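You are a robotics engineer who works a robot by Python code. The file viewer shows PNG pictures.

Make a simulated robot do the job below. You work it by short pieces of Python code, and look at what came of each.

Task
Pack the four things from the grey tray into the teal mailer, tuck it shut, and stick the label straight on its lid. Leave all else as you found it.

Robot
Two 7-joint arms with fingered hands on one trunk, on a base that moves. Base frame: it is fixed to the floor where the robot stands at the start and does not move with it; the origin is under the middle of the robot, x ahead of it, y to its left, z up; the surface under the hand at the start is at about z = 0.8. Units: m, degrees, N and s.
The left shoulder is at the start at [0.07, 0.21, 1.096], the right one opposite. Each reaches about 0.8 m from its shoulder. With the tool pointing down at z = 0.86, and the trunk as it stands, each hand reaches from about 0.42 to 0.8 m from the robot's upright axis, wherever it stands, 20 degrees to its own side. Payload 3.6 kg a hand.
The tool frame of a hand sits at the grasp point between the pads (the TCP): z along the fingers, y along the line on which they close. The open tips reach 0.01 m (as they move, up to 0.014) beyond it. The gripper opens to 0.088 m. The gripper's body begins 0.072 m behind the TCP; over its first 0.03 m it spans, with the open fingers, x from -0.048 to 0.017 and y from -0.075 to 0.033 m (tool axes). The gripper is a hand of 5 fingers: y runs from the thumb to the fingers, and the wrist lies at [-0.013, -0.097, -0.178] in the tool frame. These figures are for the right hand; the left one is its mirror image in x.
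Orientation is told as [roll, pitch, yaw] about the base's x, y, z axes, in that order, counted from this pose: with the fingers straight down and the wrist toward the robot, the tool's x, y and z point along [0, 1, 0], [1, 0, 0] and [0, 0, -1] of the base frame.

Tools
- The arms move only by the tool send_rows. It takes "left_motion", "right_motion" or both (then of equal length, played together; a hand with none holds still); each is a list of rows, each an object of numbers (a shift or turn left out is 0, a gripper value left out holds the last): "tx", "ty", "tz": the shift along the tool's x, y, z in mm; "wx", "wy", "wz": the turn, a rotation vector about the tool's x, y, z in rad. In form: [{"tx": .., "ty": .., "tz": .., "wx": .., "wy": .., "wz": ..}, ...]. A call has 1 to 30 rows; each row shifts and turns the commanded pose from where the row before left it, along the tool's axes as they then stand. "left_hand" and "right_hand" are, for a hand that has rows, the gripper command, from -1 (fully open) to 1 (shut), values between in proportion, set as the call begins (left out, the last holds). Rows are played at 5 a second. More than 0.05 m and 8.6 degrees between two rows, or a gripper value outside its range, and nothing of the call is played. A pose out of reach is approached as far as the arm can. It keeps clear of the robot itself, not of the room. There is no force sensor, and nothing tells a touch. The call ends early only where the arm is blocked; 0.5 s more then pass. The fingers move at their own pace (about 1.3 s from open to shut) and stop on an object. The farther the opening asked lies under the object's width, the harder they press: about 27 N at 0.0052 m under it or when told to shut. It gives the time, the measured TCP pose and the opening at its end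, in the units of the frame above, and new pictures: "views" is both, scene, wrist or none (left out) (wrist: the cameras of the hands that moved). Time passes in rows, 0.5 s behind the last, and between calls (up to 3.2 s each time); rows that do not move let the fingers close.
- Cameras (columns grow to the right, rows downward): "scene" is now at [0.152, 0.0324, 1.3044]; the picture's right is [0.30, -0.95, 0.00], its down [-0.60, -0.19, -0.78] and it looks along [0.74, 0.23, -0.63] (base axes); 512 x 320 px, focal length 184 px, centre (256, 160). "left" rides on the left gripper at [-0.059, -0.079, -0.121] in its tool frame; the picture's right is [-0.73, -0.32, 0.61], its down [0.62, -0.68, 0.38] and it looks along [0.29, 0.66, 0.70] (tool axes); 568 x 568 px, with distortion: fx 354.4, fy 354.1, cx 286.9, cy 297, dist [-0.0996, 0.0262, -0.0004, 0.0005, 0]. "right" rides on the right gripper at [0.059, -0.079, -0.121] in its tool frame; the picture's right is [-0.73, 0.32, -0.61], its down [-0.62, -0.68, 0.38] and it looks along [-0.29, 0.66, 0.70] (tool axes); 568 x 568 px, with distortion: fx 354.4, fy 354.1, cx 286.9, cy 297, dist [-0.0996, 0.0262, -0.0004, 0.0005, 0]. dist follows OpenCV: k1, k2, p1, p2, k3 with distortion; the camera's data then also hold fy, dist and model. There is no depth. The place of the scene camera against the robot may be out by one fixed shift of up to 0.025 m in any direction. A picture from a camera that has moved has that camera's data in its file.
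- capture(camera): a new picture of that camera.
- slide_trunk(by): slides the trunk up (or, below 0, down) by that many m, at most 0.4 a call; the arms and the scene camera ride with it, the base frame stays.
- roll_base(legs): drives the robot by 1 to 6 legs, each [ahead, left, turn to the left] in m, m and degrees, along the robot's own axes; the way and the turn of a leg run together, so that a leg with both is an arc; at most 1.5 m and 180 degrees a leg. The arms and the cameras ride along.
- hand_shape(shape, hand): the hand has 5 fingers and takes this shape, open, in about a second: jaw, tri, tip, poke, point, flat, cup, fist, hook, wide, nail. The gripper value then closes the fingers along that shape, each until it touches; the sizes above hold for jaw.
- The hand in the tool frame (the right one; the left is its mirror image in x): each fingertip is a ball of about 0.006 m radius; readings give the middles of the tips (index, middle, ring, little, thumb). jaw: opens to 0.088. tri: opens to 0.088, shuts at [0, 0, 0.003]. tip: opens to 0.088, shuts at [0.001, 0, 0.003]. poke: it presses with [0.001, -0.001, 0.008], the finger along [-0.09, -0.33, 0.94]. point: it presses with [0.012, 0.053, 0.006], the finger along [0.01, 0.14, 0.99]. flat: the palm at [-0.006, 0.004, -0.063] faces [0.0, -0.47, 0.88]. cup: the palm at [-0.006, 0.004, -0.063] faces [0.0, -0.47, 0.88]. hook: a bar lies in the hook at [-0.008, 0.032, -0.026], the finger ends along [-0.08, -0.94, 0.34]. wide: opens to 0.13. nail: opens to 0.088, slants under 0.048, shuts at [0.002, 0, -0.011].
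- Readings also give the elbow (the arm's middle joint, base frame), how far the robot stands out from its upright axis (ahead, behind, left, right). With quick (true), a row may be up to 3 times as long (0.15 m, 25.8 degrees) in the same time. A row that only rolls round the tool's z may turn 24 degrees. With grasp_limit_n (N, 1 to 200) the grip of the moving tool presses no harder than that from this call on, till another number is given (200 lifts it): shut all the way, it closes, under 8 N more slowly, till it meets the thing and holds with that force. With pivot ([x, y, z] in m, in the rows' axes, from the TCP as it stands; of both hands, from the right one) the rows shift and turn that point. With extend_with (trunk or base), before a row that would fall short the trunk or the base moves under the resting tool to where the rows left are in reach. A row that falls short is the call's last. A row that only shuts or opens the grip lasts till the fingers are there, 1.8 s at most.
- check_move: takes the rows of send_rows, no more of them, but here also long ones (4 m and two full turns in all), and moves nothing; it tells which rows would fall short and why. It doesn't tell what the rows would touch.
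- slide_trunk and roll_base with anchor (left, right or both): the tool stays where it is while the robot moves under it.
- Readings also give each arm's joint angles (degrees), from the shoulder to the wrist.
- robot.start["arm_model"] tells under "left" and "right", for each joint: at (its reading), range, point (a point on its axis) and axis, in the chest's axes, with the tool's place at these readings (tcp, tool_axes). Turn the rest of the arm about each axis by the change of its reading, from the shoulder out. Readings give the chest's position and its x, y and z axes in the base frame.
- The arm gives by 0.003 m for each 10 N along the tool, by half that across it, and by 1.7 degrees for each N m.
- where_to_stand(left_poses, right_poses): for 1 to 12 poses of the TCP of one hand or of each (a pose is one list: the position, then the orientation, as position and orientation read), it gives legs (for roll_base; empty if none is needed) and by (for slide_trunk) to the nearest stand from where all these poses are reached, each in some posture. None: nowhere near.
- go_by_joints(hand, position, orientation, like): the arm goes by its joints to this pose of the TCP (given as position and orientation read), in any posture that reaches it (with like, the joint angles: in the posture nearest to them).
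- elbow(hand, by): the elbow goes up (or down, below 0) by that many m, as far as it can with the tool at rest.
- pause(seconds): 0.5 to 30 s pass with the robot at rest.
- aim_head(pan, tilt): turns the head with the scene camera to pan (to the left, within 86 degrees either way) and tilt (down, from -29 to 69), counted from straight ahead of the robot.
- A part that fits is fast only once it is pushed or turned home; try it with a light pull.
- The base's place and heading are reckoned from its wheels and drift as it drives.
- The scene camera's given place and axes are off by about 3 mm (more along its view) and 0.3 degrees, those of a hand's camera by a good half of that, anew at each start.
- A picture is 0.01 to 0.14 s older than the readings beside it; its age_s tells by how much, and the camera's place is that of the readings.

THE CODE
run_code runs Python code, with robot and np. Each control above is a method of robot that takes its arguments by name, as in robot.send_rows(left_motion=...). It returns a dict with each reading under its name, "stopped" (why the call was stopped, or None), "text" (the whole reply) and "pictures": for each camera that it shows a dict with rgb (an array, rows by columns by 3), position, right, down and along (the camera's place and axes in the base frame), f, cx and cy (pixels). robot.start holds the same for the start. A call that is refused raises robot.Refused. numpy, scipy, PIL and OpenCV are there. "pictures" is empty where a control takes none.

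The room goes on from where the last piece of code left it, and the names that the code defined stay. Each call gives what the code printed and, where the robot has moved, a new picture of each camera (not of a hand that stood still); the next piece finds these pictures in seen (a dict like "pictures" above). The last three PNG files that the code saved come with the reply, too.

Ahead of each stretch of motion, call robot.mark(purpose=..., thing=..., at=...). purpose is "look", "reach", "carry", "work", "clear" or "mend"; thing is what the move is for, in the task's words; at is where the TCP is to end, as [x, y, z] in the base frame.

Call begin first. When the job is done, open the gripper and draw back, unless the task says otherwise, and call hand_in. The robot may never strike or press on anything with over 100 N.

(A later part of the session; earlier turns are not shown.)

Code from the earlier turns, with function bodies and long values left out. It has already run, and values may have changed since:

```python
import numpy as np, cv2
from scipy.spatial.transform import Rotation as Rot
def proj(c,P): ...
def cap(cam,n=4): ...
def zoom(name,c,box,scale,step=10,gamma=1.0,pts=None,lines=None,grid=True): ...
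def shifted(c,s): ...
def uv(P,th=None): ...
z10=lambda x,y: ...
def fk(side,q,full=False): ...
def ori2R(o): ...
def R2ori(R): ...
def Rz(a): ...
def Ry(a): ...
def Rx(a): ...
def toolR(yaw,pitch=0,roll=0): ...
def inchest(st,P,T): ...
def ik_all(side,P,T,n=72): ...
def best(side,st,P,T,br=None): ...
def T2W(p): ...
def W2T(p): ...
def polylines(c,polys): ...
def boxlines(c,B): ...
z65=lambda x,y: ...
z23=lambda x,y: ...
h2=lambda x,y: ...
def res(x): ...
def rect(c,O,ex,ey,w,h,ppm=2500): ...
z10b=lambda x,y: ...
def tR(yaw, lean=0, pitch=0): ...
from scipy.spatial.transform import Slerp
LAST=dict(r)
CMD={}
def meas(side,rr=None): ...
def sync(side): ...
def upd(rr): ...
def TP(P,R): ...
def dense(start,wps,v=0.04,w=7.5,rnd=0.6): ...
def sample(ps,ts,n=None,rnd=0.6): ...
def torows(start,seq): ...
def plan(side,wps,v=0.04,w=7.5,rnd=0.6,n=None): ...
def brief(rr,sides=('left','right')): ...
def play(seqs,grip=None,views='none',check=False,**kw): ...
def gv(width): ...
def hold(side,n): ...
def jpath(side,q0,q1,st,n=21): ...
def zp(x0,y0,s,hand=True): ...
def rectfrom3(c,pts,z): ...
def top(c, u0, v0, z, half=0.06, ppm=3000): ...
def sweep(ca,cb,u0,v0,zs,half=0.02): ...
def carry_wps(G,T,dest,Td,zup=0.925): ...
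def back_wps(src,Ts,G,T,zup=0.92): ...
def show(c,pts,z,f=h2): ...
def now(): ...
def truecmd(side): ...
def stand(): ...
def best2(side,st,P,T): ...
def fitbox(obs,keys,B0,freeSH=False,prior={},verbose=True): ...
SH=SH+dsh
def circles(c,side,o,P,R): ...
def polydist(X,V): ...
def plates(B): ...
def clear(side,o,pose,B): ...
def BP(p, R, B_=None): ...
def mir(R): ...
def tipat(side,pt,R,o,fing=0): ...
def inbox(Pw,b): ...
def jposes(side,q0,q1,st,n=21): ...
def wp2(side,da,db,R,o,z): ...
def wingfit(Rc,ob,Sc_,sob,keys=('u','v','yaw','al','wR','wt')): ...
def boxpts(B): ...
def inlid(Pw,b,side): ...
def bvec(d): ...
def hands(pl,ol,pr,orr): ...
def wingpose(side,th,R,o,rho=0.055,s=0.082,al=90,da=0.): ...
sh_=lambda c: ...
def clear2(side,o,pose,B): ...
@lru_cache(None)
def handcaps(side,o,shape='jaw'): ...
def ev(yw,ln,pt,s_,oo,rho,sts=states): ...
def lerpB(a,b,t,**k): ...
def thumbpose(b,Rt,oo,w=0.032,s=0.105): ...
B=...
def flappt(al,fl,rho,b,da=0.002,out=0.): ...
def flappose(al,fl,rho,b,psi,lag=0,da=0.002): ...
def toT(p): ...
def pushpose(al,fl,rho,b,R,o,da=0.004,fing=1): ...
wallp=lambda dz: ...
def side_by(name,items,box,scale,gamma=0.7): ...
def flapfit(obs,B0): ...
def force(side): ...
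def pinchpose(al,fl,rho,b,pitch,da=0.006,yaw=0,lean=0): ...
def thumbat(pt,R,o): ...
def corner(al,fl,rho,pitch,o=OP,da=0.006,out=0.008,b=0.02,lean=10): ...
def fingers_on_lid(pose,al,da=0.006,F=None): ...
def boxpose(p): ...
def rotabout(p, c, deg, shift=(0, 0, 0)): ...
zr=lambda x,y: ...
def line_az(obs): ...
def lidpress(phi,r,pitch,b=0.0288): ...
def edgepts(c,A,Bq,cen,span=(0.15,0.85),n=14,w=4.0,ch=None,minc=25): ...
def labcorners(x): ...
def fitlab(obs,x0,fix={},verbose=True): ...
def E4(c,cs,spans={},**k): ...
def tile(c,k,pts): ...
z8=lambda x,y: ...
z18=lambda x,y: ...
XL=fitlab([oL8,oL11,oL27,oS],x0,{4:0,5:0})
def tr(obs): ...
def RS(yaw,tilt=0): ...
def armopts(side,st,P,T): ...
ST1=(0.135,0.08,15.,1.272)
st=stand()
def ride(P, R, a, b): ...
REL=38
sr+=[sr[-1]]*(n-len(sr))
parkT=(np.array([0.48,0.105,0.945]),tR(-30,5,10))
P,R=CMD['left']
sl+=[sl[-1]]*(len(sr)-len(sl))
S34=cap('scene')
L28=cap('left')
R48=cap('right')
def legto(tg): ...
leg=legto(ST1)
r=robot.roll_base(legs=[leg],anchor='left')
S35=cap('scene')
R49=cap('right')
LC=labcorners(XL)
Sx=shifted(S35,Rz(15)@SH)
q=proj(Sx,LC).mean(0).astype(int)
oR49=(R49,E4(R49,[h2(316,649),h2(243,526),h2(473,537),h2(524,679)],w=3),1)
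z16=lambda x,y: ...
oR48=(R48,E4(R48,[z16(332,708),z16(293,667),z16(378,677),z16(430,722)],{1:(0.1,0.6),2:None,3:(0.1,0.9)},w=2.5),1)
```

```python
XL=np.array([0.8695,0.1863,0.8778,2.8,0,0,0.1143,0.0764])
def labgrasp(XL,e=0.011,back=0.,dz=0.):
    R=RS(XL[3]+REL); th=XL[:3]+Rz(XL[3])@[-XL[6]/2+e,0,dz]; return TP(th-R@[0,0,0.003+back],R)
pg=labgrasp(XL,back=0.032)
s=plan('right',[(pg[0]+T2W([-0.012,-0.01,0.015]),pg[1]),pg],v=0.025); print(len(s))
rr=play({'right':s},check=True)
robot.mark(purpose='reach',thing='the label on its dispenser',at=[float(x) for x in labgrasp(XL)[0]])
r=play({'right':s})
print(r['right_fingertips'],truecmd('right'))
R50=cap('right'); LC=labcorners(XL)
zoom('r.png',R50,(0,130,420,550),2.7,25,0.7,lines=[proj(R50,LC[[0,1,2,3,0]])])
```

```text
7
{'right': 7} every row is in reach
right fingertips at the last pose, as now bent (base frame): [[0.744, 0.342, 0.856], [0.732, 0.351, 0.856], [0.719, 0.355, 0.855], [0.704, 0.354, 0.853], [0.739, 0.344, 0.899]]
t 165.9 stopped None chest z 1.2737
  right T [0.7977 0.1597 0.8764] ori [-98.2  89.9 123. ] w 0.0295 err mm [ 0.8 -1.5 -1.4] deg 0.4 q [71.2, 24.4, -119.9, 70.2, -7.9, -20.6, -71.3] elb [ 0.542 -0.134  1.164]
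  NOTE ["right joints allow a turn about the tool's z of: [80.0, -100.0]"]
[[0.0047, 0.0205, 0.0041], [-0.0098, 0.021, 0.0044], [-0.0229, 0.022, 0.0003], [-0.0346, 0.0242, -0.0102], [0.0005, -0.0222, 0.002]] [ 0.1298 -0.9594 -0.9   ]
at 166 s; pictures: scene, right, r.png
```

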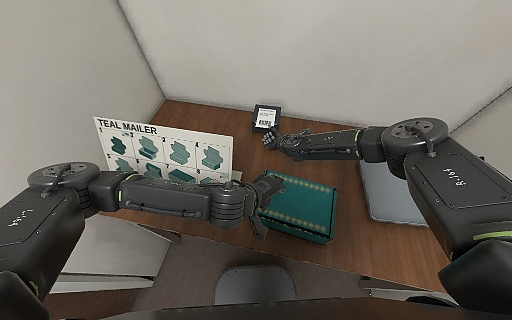

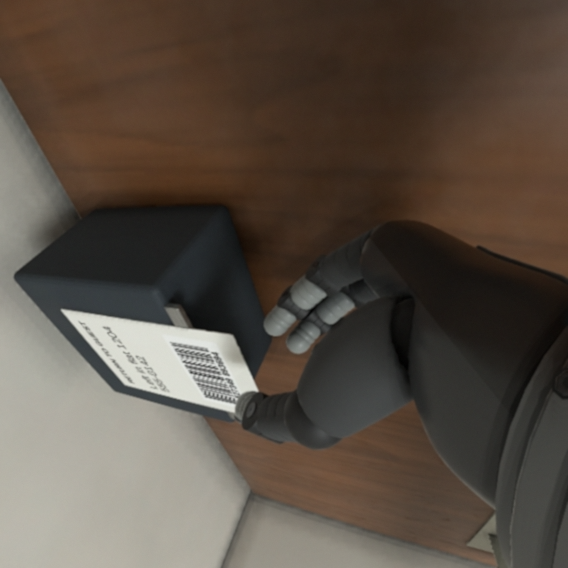

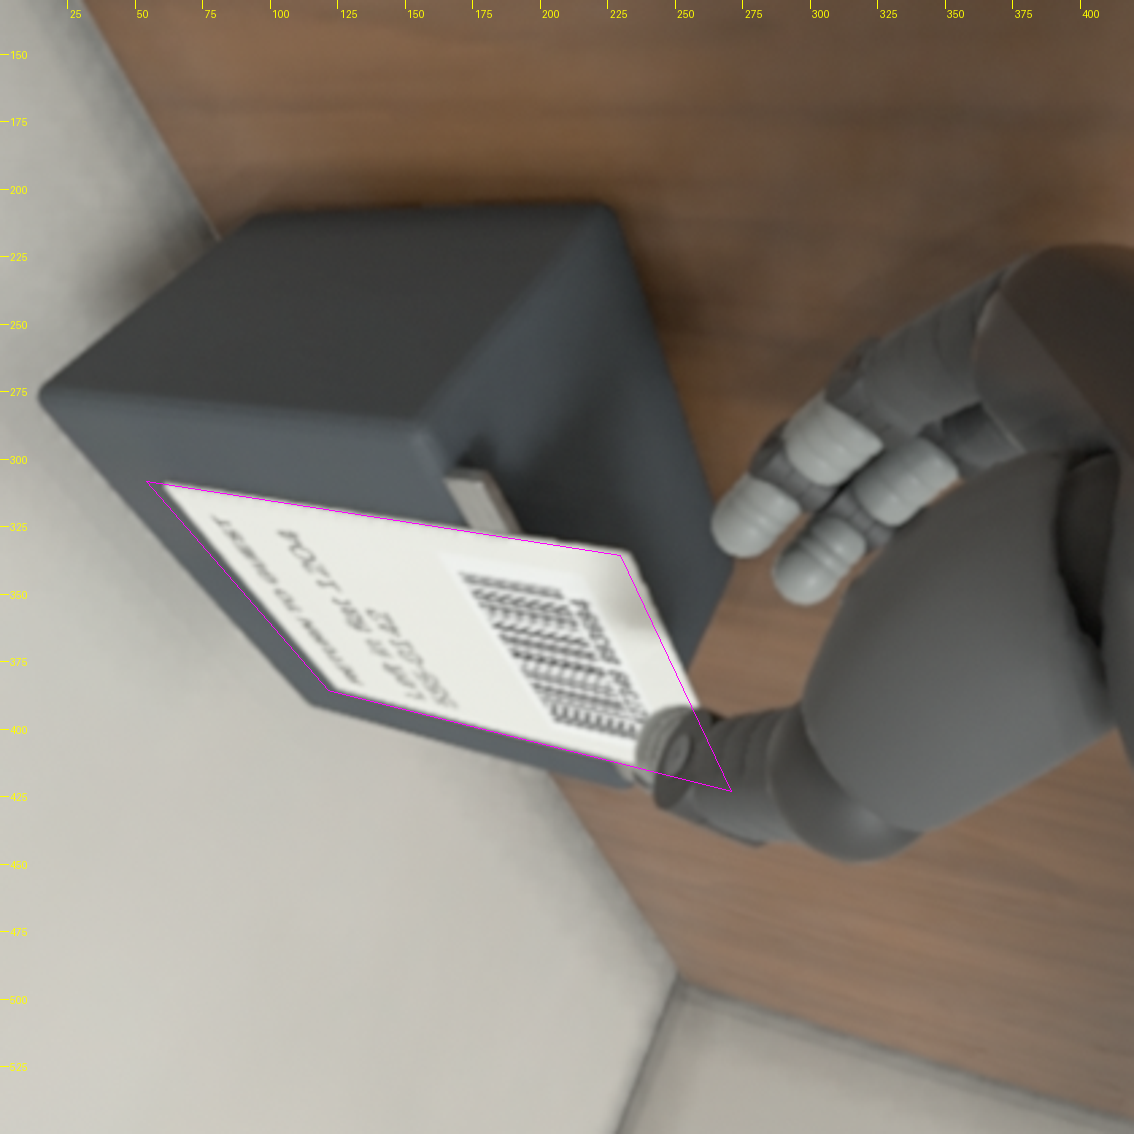

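```python
z27=lambda x,y:(x/2.7-0.5,130+y/2.7-0.5)
oR50=(R50,E4(R50,[z27(335,688),z27(162,483),z27(630,551),z27(735,785)],{2:(0.05,0.55),3:(0.35,0.9)},w=3),1)
print({e:len(v) for e,v in oR50[1].items()})
XL1=fitlab([oR50],XL,{4:0,5:0,7:0.0762})
fitlab([oR50],XL,{7:0.0762})
XL2=fitlab([oR50,oR49],XL,{4:0,5:0})
P,R=meas('right'); F=np.array(LAST['right_fingertips'])@R.T+P
print('tips px',proj(R50,F).round(1))
print('seen idx',z27(742,527),'mid',z27(803,574),'thumb',z27(668,745))
zoom('r.png',R50,(200,270,340,450),6,10,0.7,pts=proj(R50,F))
```

```text
{0: 14, 1: 14, 2: 14, 3: 14}
[0.8686, 0.1872, 0.8763, 2.6631, 0.0, 0.0, 0.1132, 0.0762] rms 0.08
[0.8695, 0.1881, 0.8758, 2.794, 0.0248, 0.2134, 0.1141, 0.0762] rms 0.07
[0.8716, 0.1898, 0.8748, 2.2408, 0.0, 0.0, 0.1159, 0.0777] rms 0.47
tips px [[276.1 322.6]
 [298.  339.9]
 [322.9 351.4]
 [355.4 355.6]
 [250.3 405.3]]
seen idx (274.3148148148148, 324.68518518518516) mid (296.9074074074074, 342.0925925925926) thumb (246.9074074074074, 405.4259259259259)
at 166 s; pictures: r.png
```

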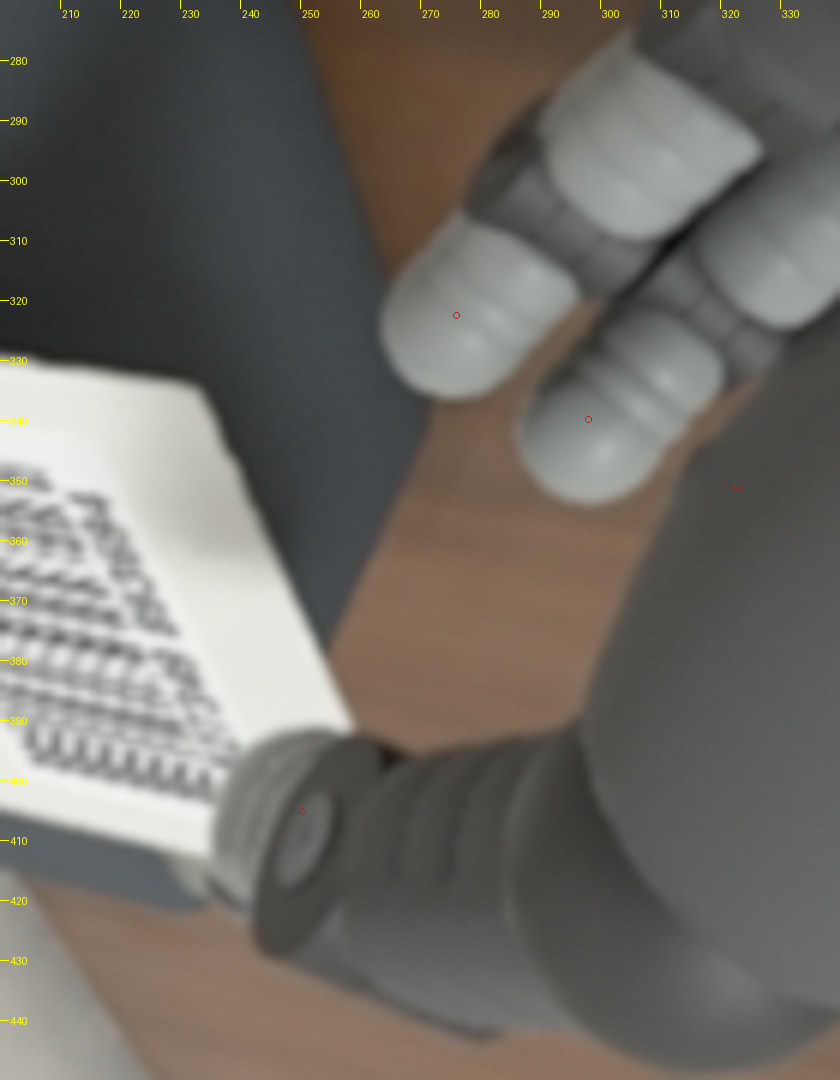

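```python
g=labgrasp(XL1,e=0.0115); d=g[0]-meas('right')[0]; print(W2T(d))
tg=(CMD['right'][0]+d,CMD['right'][1])
r=play({'right':plan('right',[tg],v=0.014)})
r=play({'right':hold('right',3)},grip={'right':1},grasp_limit_n=15)
print(r['right_fingertips'],force('right'))
R51=cap('right'); LC=labcorners(XL1)
zoom('r.png',R51,(0,130,420,550),2.7,25,0.7,lines=[proj(R51,LC[[0,1,2,3,0]])])
```

```text
[ 0.0235  0.0234 -0.0001]
t 167.2 stopped None chest z 1.2737
  right T [0.8196 0.1841 0.878 ] ori [-76.6  89.9 144.3] w 0.0295 err mm [-0.8 -0.5  0.3] deg 0.1 q [71.2, 17.9, -120.9, 59.6, -4.5, -15.6, -71.3] elb [ 0.541 -0.107  1.162]
  NOTE ["right joints allow a turn about the tool's z of: [60.0, -80.0]"]
t 169.3 stopped None chest z 1.2737
  right T [0.8196 0.1841 0.8782] ori [-78.   89.8 143.2] w 0.0 err mm [-0.8 -0.5  0.5] deg 0.4 q [71.2, 17.8, -120.9, 59.6, -4.4, -15.7, -71.3] elb [ 0.543 -0.103  1.159]
  NOTE ["right joints allow a turn about the tool's z of: [60.0, -80.0]"]
[[0.0056, 0.0015, 0.0036], [-0.0102, 0.0017, 0.003], [-0.0221, -0.0026, 0.0001], [-0.0347, 0.0007, -0.0097], [0.0009, -0.005, 0.0006]] (array([-1.3,  0.2,  1.3]), array([-6.5,  3.1,  8.9]))
at 169 s; pictures: scene, right, r.png
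```

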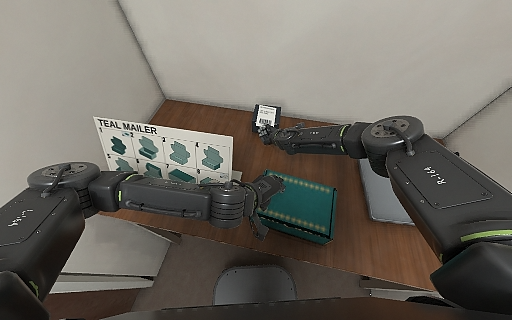

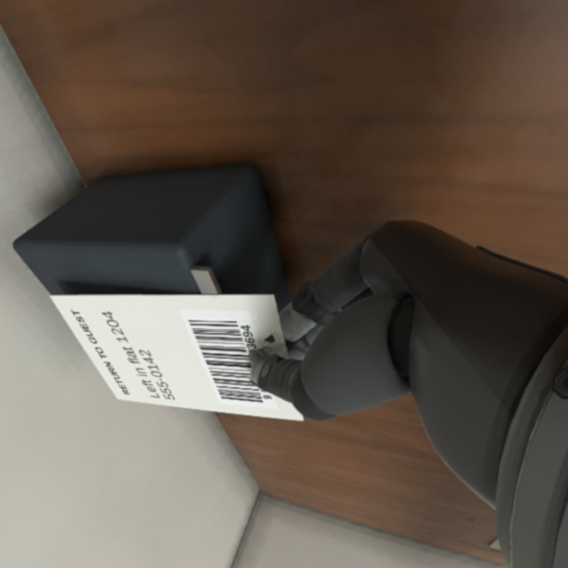

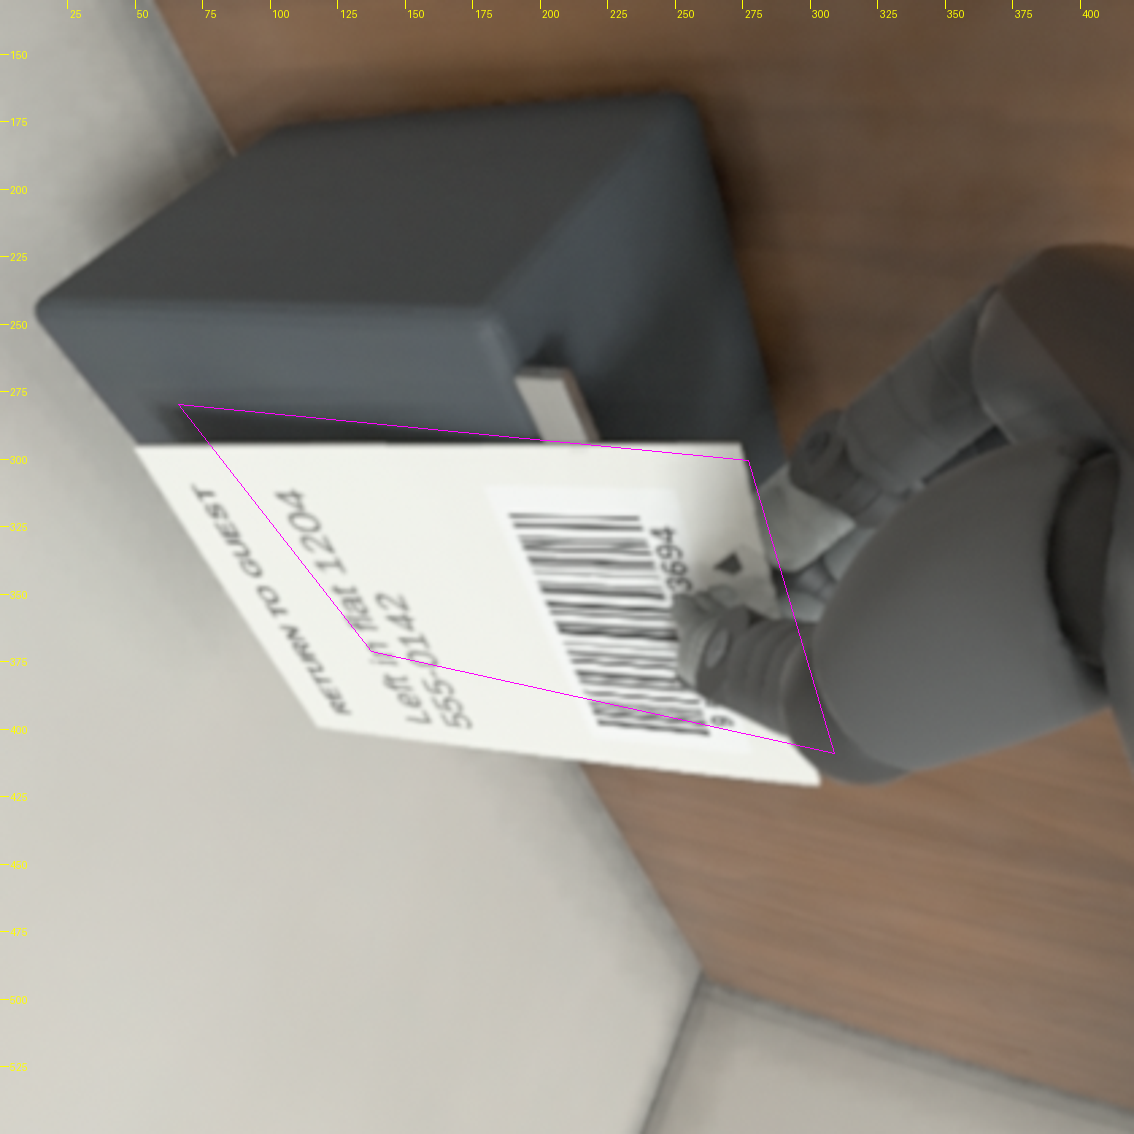

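```python
def labinhand(c,cs,x0,spans,side='right'):
    ob=(c,E4(c,cs,spans,w=3),1); print({e:len(v) for e,v in ob[1].items()})
    x=fitlab([ob],x0,{6:0.1137,7:0.0762}); P,R=meas(side)
    Pl=T2W(x[:3]); Rl=Rz(13.5)@Rz(x[3])@Ry(x[4])@Rx(x[5]); return x,(R.T@(Pl-P),R.T@Rl)
xl,GH=labinhand(R51,[z27(318,727),z27(134,446),z27(741,443),z27(821,787)],XL1,{1:(0.1,0.9),2:(0.03,0.3),3:(0.45,0.9)})
print(GH[0].round(4),GH[1].round(3))
F=np.array(LAST['right_fingertips']); print(((F-GH[0])@GH[1]+[0.0569,0,0]).round(4))
R51b=cap('right'); print(np.abs(R51b['rgb']-R51['rgb']).mean())
zoom('r.png',R51,(220,280,340,430),7,10,0.9,lines=[proj(R51,labcorners(xl)[[0,1,2,3,0]])])
```

```text
{0: 14, 1: 14, 2: 14, 3: 14}
[0.8703, 0.1871, 0.8851, 2.9256, -6.7698, 7.768, 0.1137, 0.0762] rms 0.17
[ 0.0312 -0.0071  0.04  ] [[ 0.615 -0.788  0.03 ]
 [-0.121 -0.132 -0.984]
 [ 0.779  0.601 -0.176]]
[[ 0.0118 -0.0029 -0.0028]
 [ 0.0015  0.0092 -0.0033]
 [-0.0075  0.0174  0.001 ]
 [-0.0233  0.021  -0.0009]
 [ 0.0073 -0.0001  0.004 ]]
0.4841244503405409
at 169 s; pictures: r.png
```

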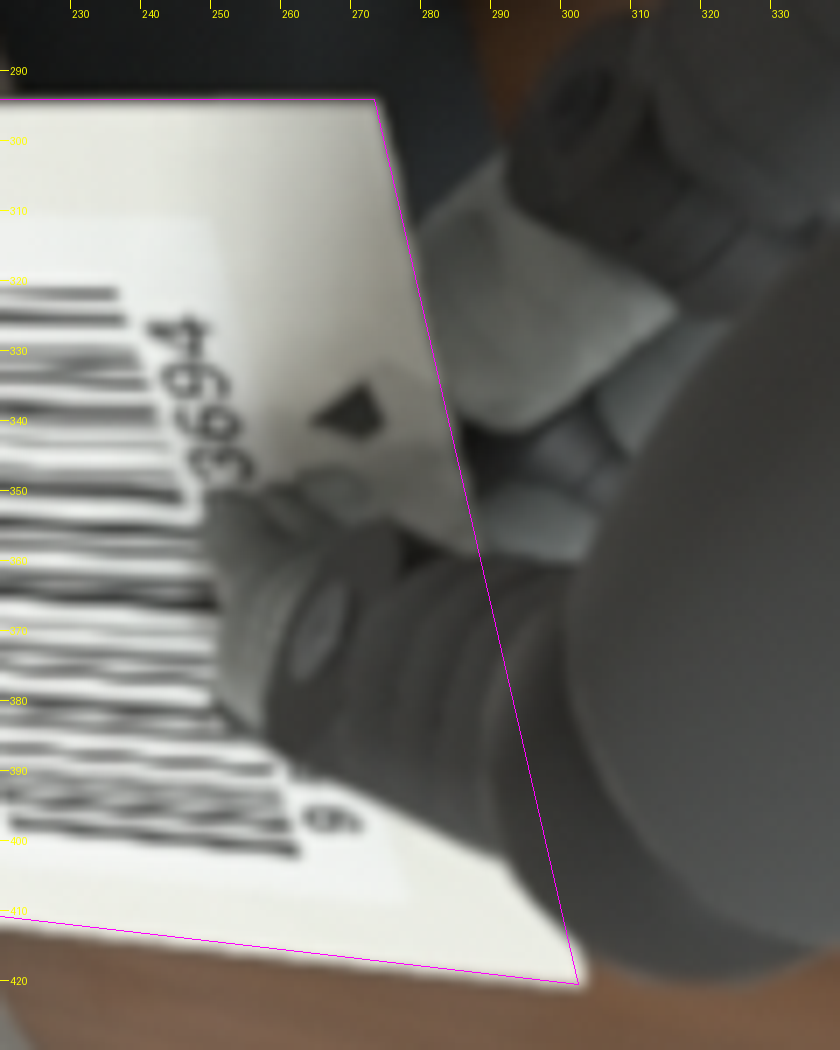

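```python
robot.mark(purpose='carry',thing='the label',at=[float(x) for x in T2W([0.468,0.02,0.92])])
P,R=CMD['right']
r=play({'right':plan('right',[(P+T2W([-0.004,0,0.016]),R)],v=0.008)})
print(r['right_fingertips'])
R52=cap('right')
def labpose(side='right',pose=None):
    P,R=pose or meas(side); return P+R@GH[0],R@GH[1]
def labx(Pl,Rl):
    e=Rot.from_matrix(Rz(-13.5)@Rl).as_euler('ZYX',degrees=True); return np.array([*W2T(Pl),*e,0.1137,0.0762])
zoom('r.png',R52,(0,130,420,550),2.7,25,0.7,lines=[proj(R52,labcorners(labx(*labpose()))[[0,1,2,3,0]])])
```

```text
t 170.8 stopped None chest z 1.2737
code14:54: UserWarning: Gimbal lock detected. Setting third angle to zero since it is not possible to uniquely determine all angles.
  brief(rr,list(seqs))
  right T [0.817  0.1833 0.8933] ori [138.9  90.    0. ] w 0.0 err mm [ 0.5 -1.3 -0.4] deg 0.3 q [74.5, 19.4, -122.9, 64.8, -1.9, -17.9, -71.8] elb [ 0.547 -0.11   1.177]
  NOTE ["right joints allow a turn about the tool's z of: [70.0, -90.0]"]
[[0.0092, 0.0003, 0.0036], [-0.0084, 0.0043, 0.0039], [-0.0228, -0.0022, -0.0015], [-0.0347, 0.0007, -0.0097], [0.001, -0.0058, 0.0024]]
at 171 s; pictures: scene, right, r.png
```

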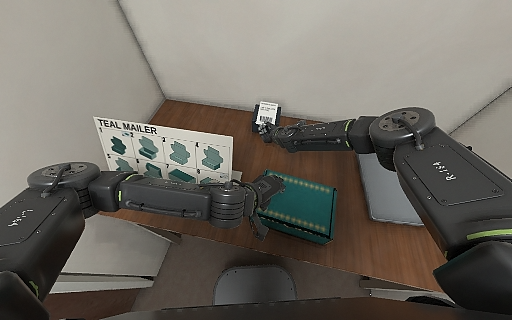

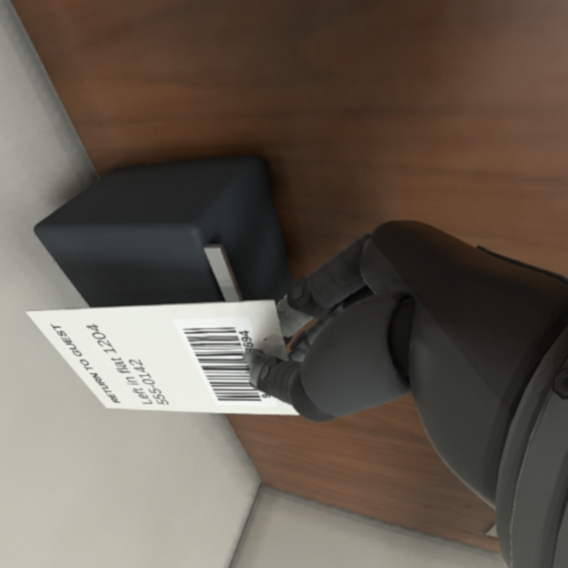

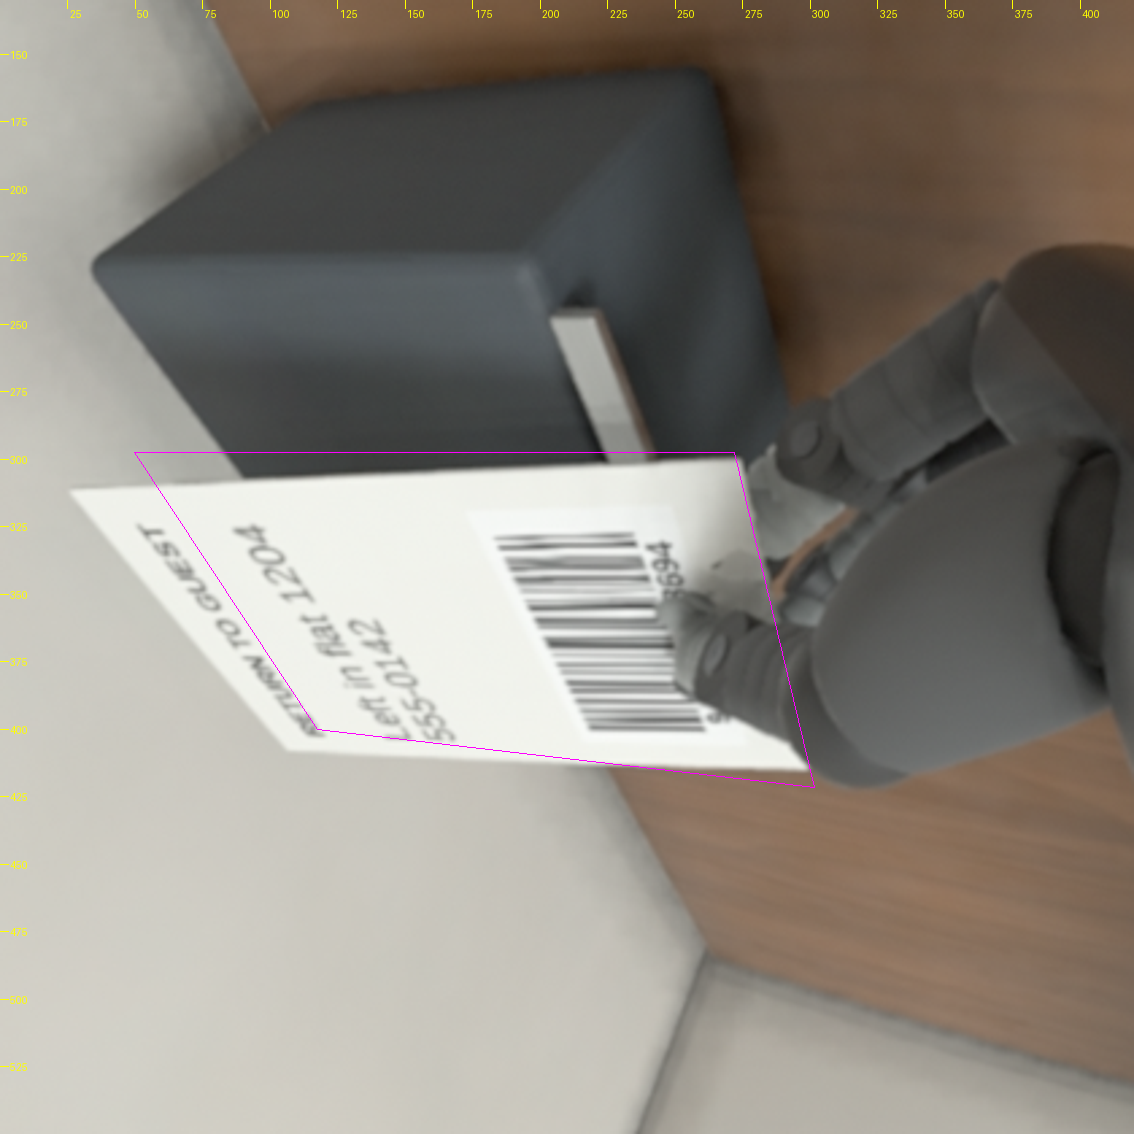

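```python
import warnings; warnings.filterwarnings('ignore')
SP={1:(0.1,0.9),2:(0.03,0.3),3:(0.45,0.9)}
xl,GH=labinhand(R52,[z27(287,750),z27(68,490),z27(744,458),z27(818,771)],labx(*labpose()),SP)
F=np.array(LAST['right_fingertips']); print(((F-GH[0])@GH[1]+[0.0569,0,0]).round(4))
r=play({'right':hold('right',2)},grip={'right':1},grasp_limit_n=5)
print(r['right_fingertips'])
R53=cap('right')
zoom('r.png',R53,(0,130,420,550),2.7,25,0.7,lines=[proj(R53,labcorners(labx(*labpose()))[[0,1,2,3,0]])])
```

```text
{0: 14, 1: 14, 2: 11, 3: 14}
[0.8659, 0.1822, 0.906, 0.9537, -12.6949, 2.8649, 0.1137, 0.0762] rms 0.19
[[ 0.0148 -0.0029 -0.0037]
 [ 0.0031  0.0106 -0.0058]
 [-0.0086  0.0186  0.0031]
 [-0.0228  0.0224  0.0031]
 [ 0.0101  0.0029  0.0034]]
t 171.9 stopped None chest z 1.2737
  right T [0.8169 0.1836 0.8935] ori [138.8  90.    0. ] w 0.0 err mm [ 0.5 -1.  -0.2] deg 0.4 q [74.6, 19.4, -122.9, 64.8, -1.9, -17.9, -71.8] elb [ 0.547 -0.11   1.177]
  NOTE ["right joints allow a turn about the tool's z of: [70.0, -90.0]"]
[[0.0054, 0.0024, 0.0028], [-0.0096, 0.0034, 0.0032], [-0.0221, -0.0031, -0.001], [-0.0347, 0.0007, -0.0097], [0.0004, -0.0067, 0.0017]]
at 172 s; pictures: scene, right, r.png
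```

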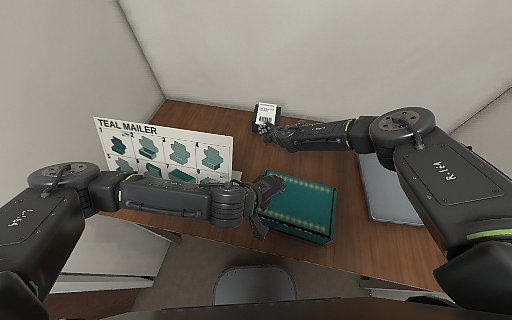

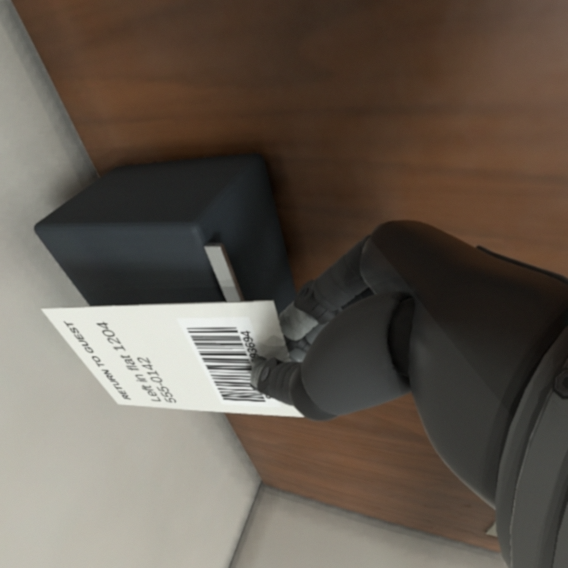

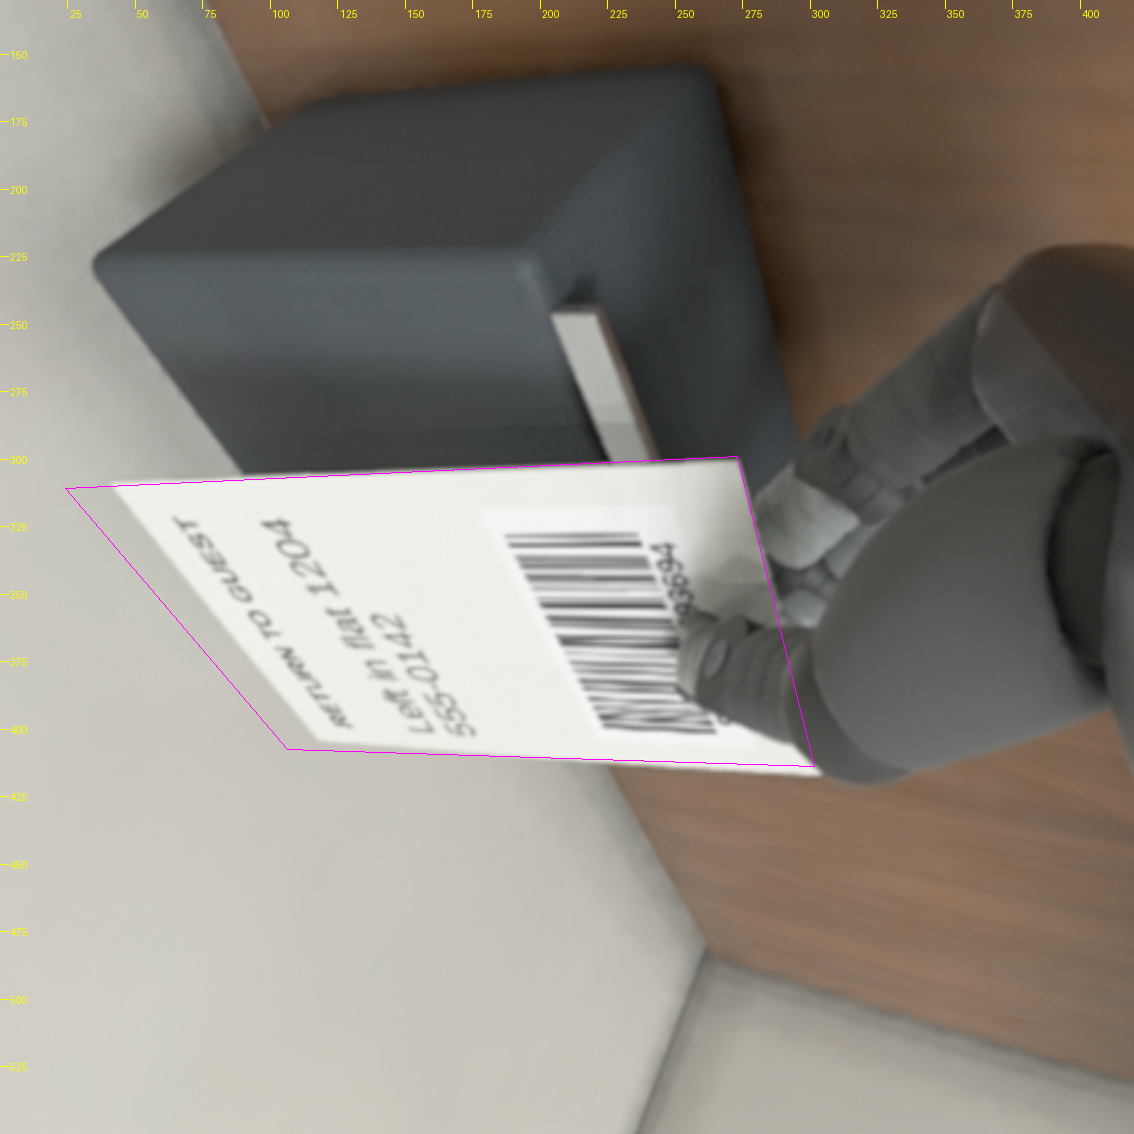

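```python
xl,GH=labinhand(R53,[z27(318,741),z27(111,485),z27(742,461),z27(828,777)],labx(*labpose()),SP)
F=np.array(LAST['right_fingertips']); print(((F-GH[0])@GH[1]+[0.0569,0,0]).round(4))
def labplace(Bx,th,lift=0.,a0=0.003,b0=-0.019,zs=0.8862):
    Rl=Ry(th); far=np.array([a0+0.0569,b0,zs+lift]); Pl,Rl=BP(far-Rl@[0.0569,0,0],Rl,Bx); R=Rl@GH[1].T
    return Pl-R@GH[0],R
for th in (12,14,16):
    p=labplace(B,th); X=handcaps('right',0.0); Wp=X[0]@p[1].T+p[0]; I=np.array([inbox(w,B) for w in Wp]); m=(I[:,0]>-0.09)&(I[:,1]>-0.13)
    print(th,W2T(p[0]).round(3),'low',(I[m,2]-X[1][m]).min().round(4))
for s_ in ((0.0,0.015,0,1.274),(-0.03,0.04,0,1.274),(-0.05,0.04,3,1.274),(-0.03,0.02,-3,1.274)):
    print(s_,armopts('right',s_,*toT(labplace(B,15)))[:1],armopts('left',s_,np.array([0.565,0.02,0.893]),tR(-60,0,15))[:1])
```

```text
{0: 14, 1: 14, 2: 14, 3: 14}
[0.8657, 0.1855, 0.903, 3.0001, -9.5257, 3.5177, 0.1137, 0.0762] rms 0.21
[[ 0.0122 -0.0021 -0.0045]
 [ 0.0032  0.0099 -0.0047]
 [-0.0066  0.0176  0.0031]
 [-0.0216  0.022   0.0015]
 [ 0.0098  0.0017  0.005 ]]
12 [0.463 0.019 0.907] low 0.8816
14 [0.464 0.019 0.911] low 0.8865
16 [0.465 0.019 0.914] low 0.8909
(0.0, 0.015, 0, 1.274) [([74, 31, -112, 112, 35, -46, -101], [0.33, -0.33, 1.18], 32, 304)] [([36, 19, -46, 78, 63, -47, -33], [0.26, 0.31, 1.05], 34, 53)]
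(-0.03, 0.04, 0, 1.274) [([71, 35, -107, 108, 41, -43, -113], [0.29, -0.32, 1.18], 36, 304)] [([40, 11, -42, 66, 62, -48, -39], [0.25, 0.29, 1.05], 33, 53)]
(-0.05, 0.04, 3, 1.274) [([73, 37, -108, 106, 43, -41, -113], [0.28, -0.32, 1.19], 38, 304)] [([52, 9, -61, 53, 81, -39, -44], [0.26, 0.29, 1.1], 32, 53)]
(-0.03, 0.02, -3, 1.274) [([74, 27, -109, 104, 43, -42, -111], [0.29, -0.32, 1.18], 38, 304)] [([37, 18, -41, 72, 65, -48, -38], [0.25, 0.29, 1.05], 33, 53)]
at 172 s; pictures: none, as the robot has not moved
```

```python
ST2=(0.0,0.025,0.,1.274); st=stand()
pl=toT(labplace(B,15.5)); Rr=ride(*pl,ST2,st)[1]
P,R=CMD['right']
midR=Slerp([0,1],Rot.from_matrix([R,Rz(13.5)@Rr]))(0.35).as_matrix()
s=plan('right',[(P+T2W([-0.015,-0.008,0.035]),midR),TP(np.array([0.755,0.145,0.965]),Rr)],v=0.025,w=6); print(len(s))
print([round(labcorners(labx(*labpose(pose=p)))[:,2].min(),3) for p in s],min(hands(meas('left'),0.056,p,0.0) for p in s))
rr=play({'right':s},check=True)
r=play({'right':s})
R54=cap('right',2)
leg=legto(ST2); print(leg)
r=robot.roll_base(legs=[leg],anchor='left'); upd(r); sync('left'); sync('right'); brief(r); print(stand(),r['right_fingertips'])
S36=cap('scene'); R55=cap('right'); L30=cap('left')
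B.update(al=0,fl=90)
def rimlines(c,Bx):
    p=boxpts(Bx); return polylines(c,[[p[k] for k in e] for e in (('TFL','TFR','TBR','TBL','TFL'),('IFL','IBL'),('IFR','IBR'),('TFR','BFR','BBR','TBR'),('BFR','BFL','TFL'))])
zoom('r.png',R55,(0,0,568,568),2,50,0.7,lines=[proj(R55,labcorners(labx(*labpose()))[[0,1,2,3,0]])]+rimlines(R55,B))
zoom('l.png',L30,(0,0,568,568),2,50,0.6,lines=rimlines(L30,B))
zoom('s.png',S36,(190,90,330,210),8,10,0.7,lines=rimlines(shifted(S36,SH),B))
```

```text
7
[np.float64(0.894), np.float64(0.909), np.float64(0.929), np.float64(0.933), np.float64(0.936), np.float64(0.937), np.float64(0.938)] 86
{'right': 7} every row is in reach
right fingertips at the last pose, as now bent (base frame): [[0.705, 0.316, 0.96], [0.694, 0.323, 0.963], [0.684, 0.328, 0.973], [0.668, 0.326, 0.976], [0.704, 0.319, 0.97]]
t 174.5 stopped None chest z 1.2736
  right T [0.7566 0.1444 0.9649] ori [ -30.6   64.7 -163.4] w 0.0 err mm [ 1.6 -0.6 -0.1] deg 0.3 q [87.2, 35.7, -114.1, 87.6, 85.6, -31.2, -151.7] elb [ 0.548 -0.19   1.248]
  NOTE ["right joints allow a turn about the tool's z of: [230.0, -150.0]"]
[-0.14153935187382627, -0.036890200003015634, -14.671915959338508]
t 178.1 stopped None chest z 1.2731
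  left T [0.4834 0.1013 0.9444] ori [ -5.3  -9.7 -30.8] w 0.0561 err mm [0. 0. 0.] deg 0.0 q [65.7, 49.4, -94.7, 116.7, 26.8, -42.2, 62.3] elb [0.271 0.445 1.179]
  right T [ 0.6159 -0.0718  0.9655] ori [ -30.4   64.5 -178.4] w 0.0 err mm [0. 0. 0.] deg 0.0 q [87.3, 35.7, -114.1, 87.6, 85.8, -31.3, -151.7] elb [ 0.334 -0.342  1.246]
(np.float64(0.0018065871964933857), np.float64(0.02465960751312693), np.float64(-0.179430148057099), np.float64(1.2731)) [[0.0049, 0.0038, 0.0041], [-0.0096, 0.0034, 0.0032], [-0.0226, -0.002, -0.0011], [-0.0347, 0.0007, -0.0097], [-0.0001, -0.007, 0.0021]]
at 178 s; pictures: scene, right, r.png, l.png, s.png
```

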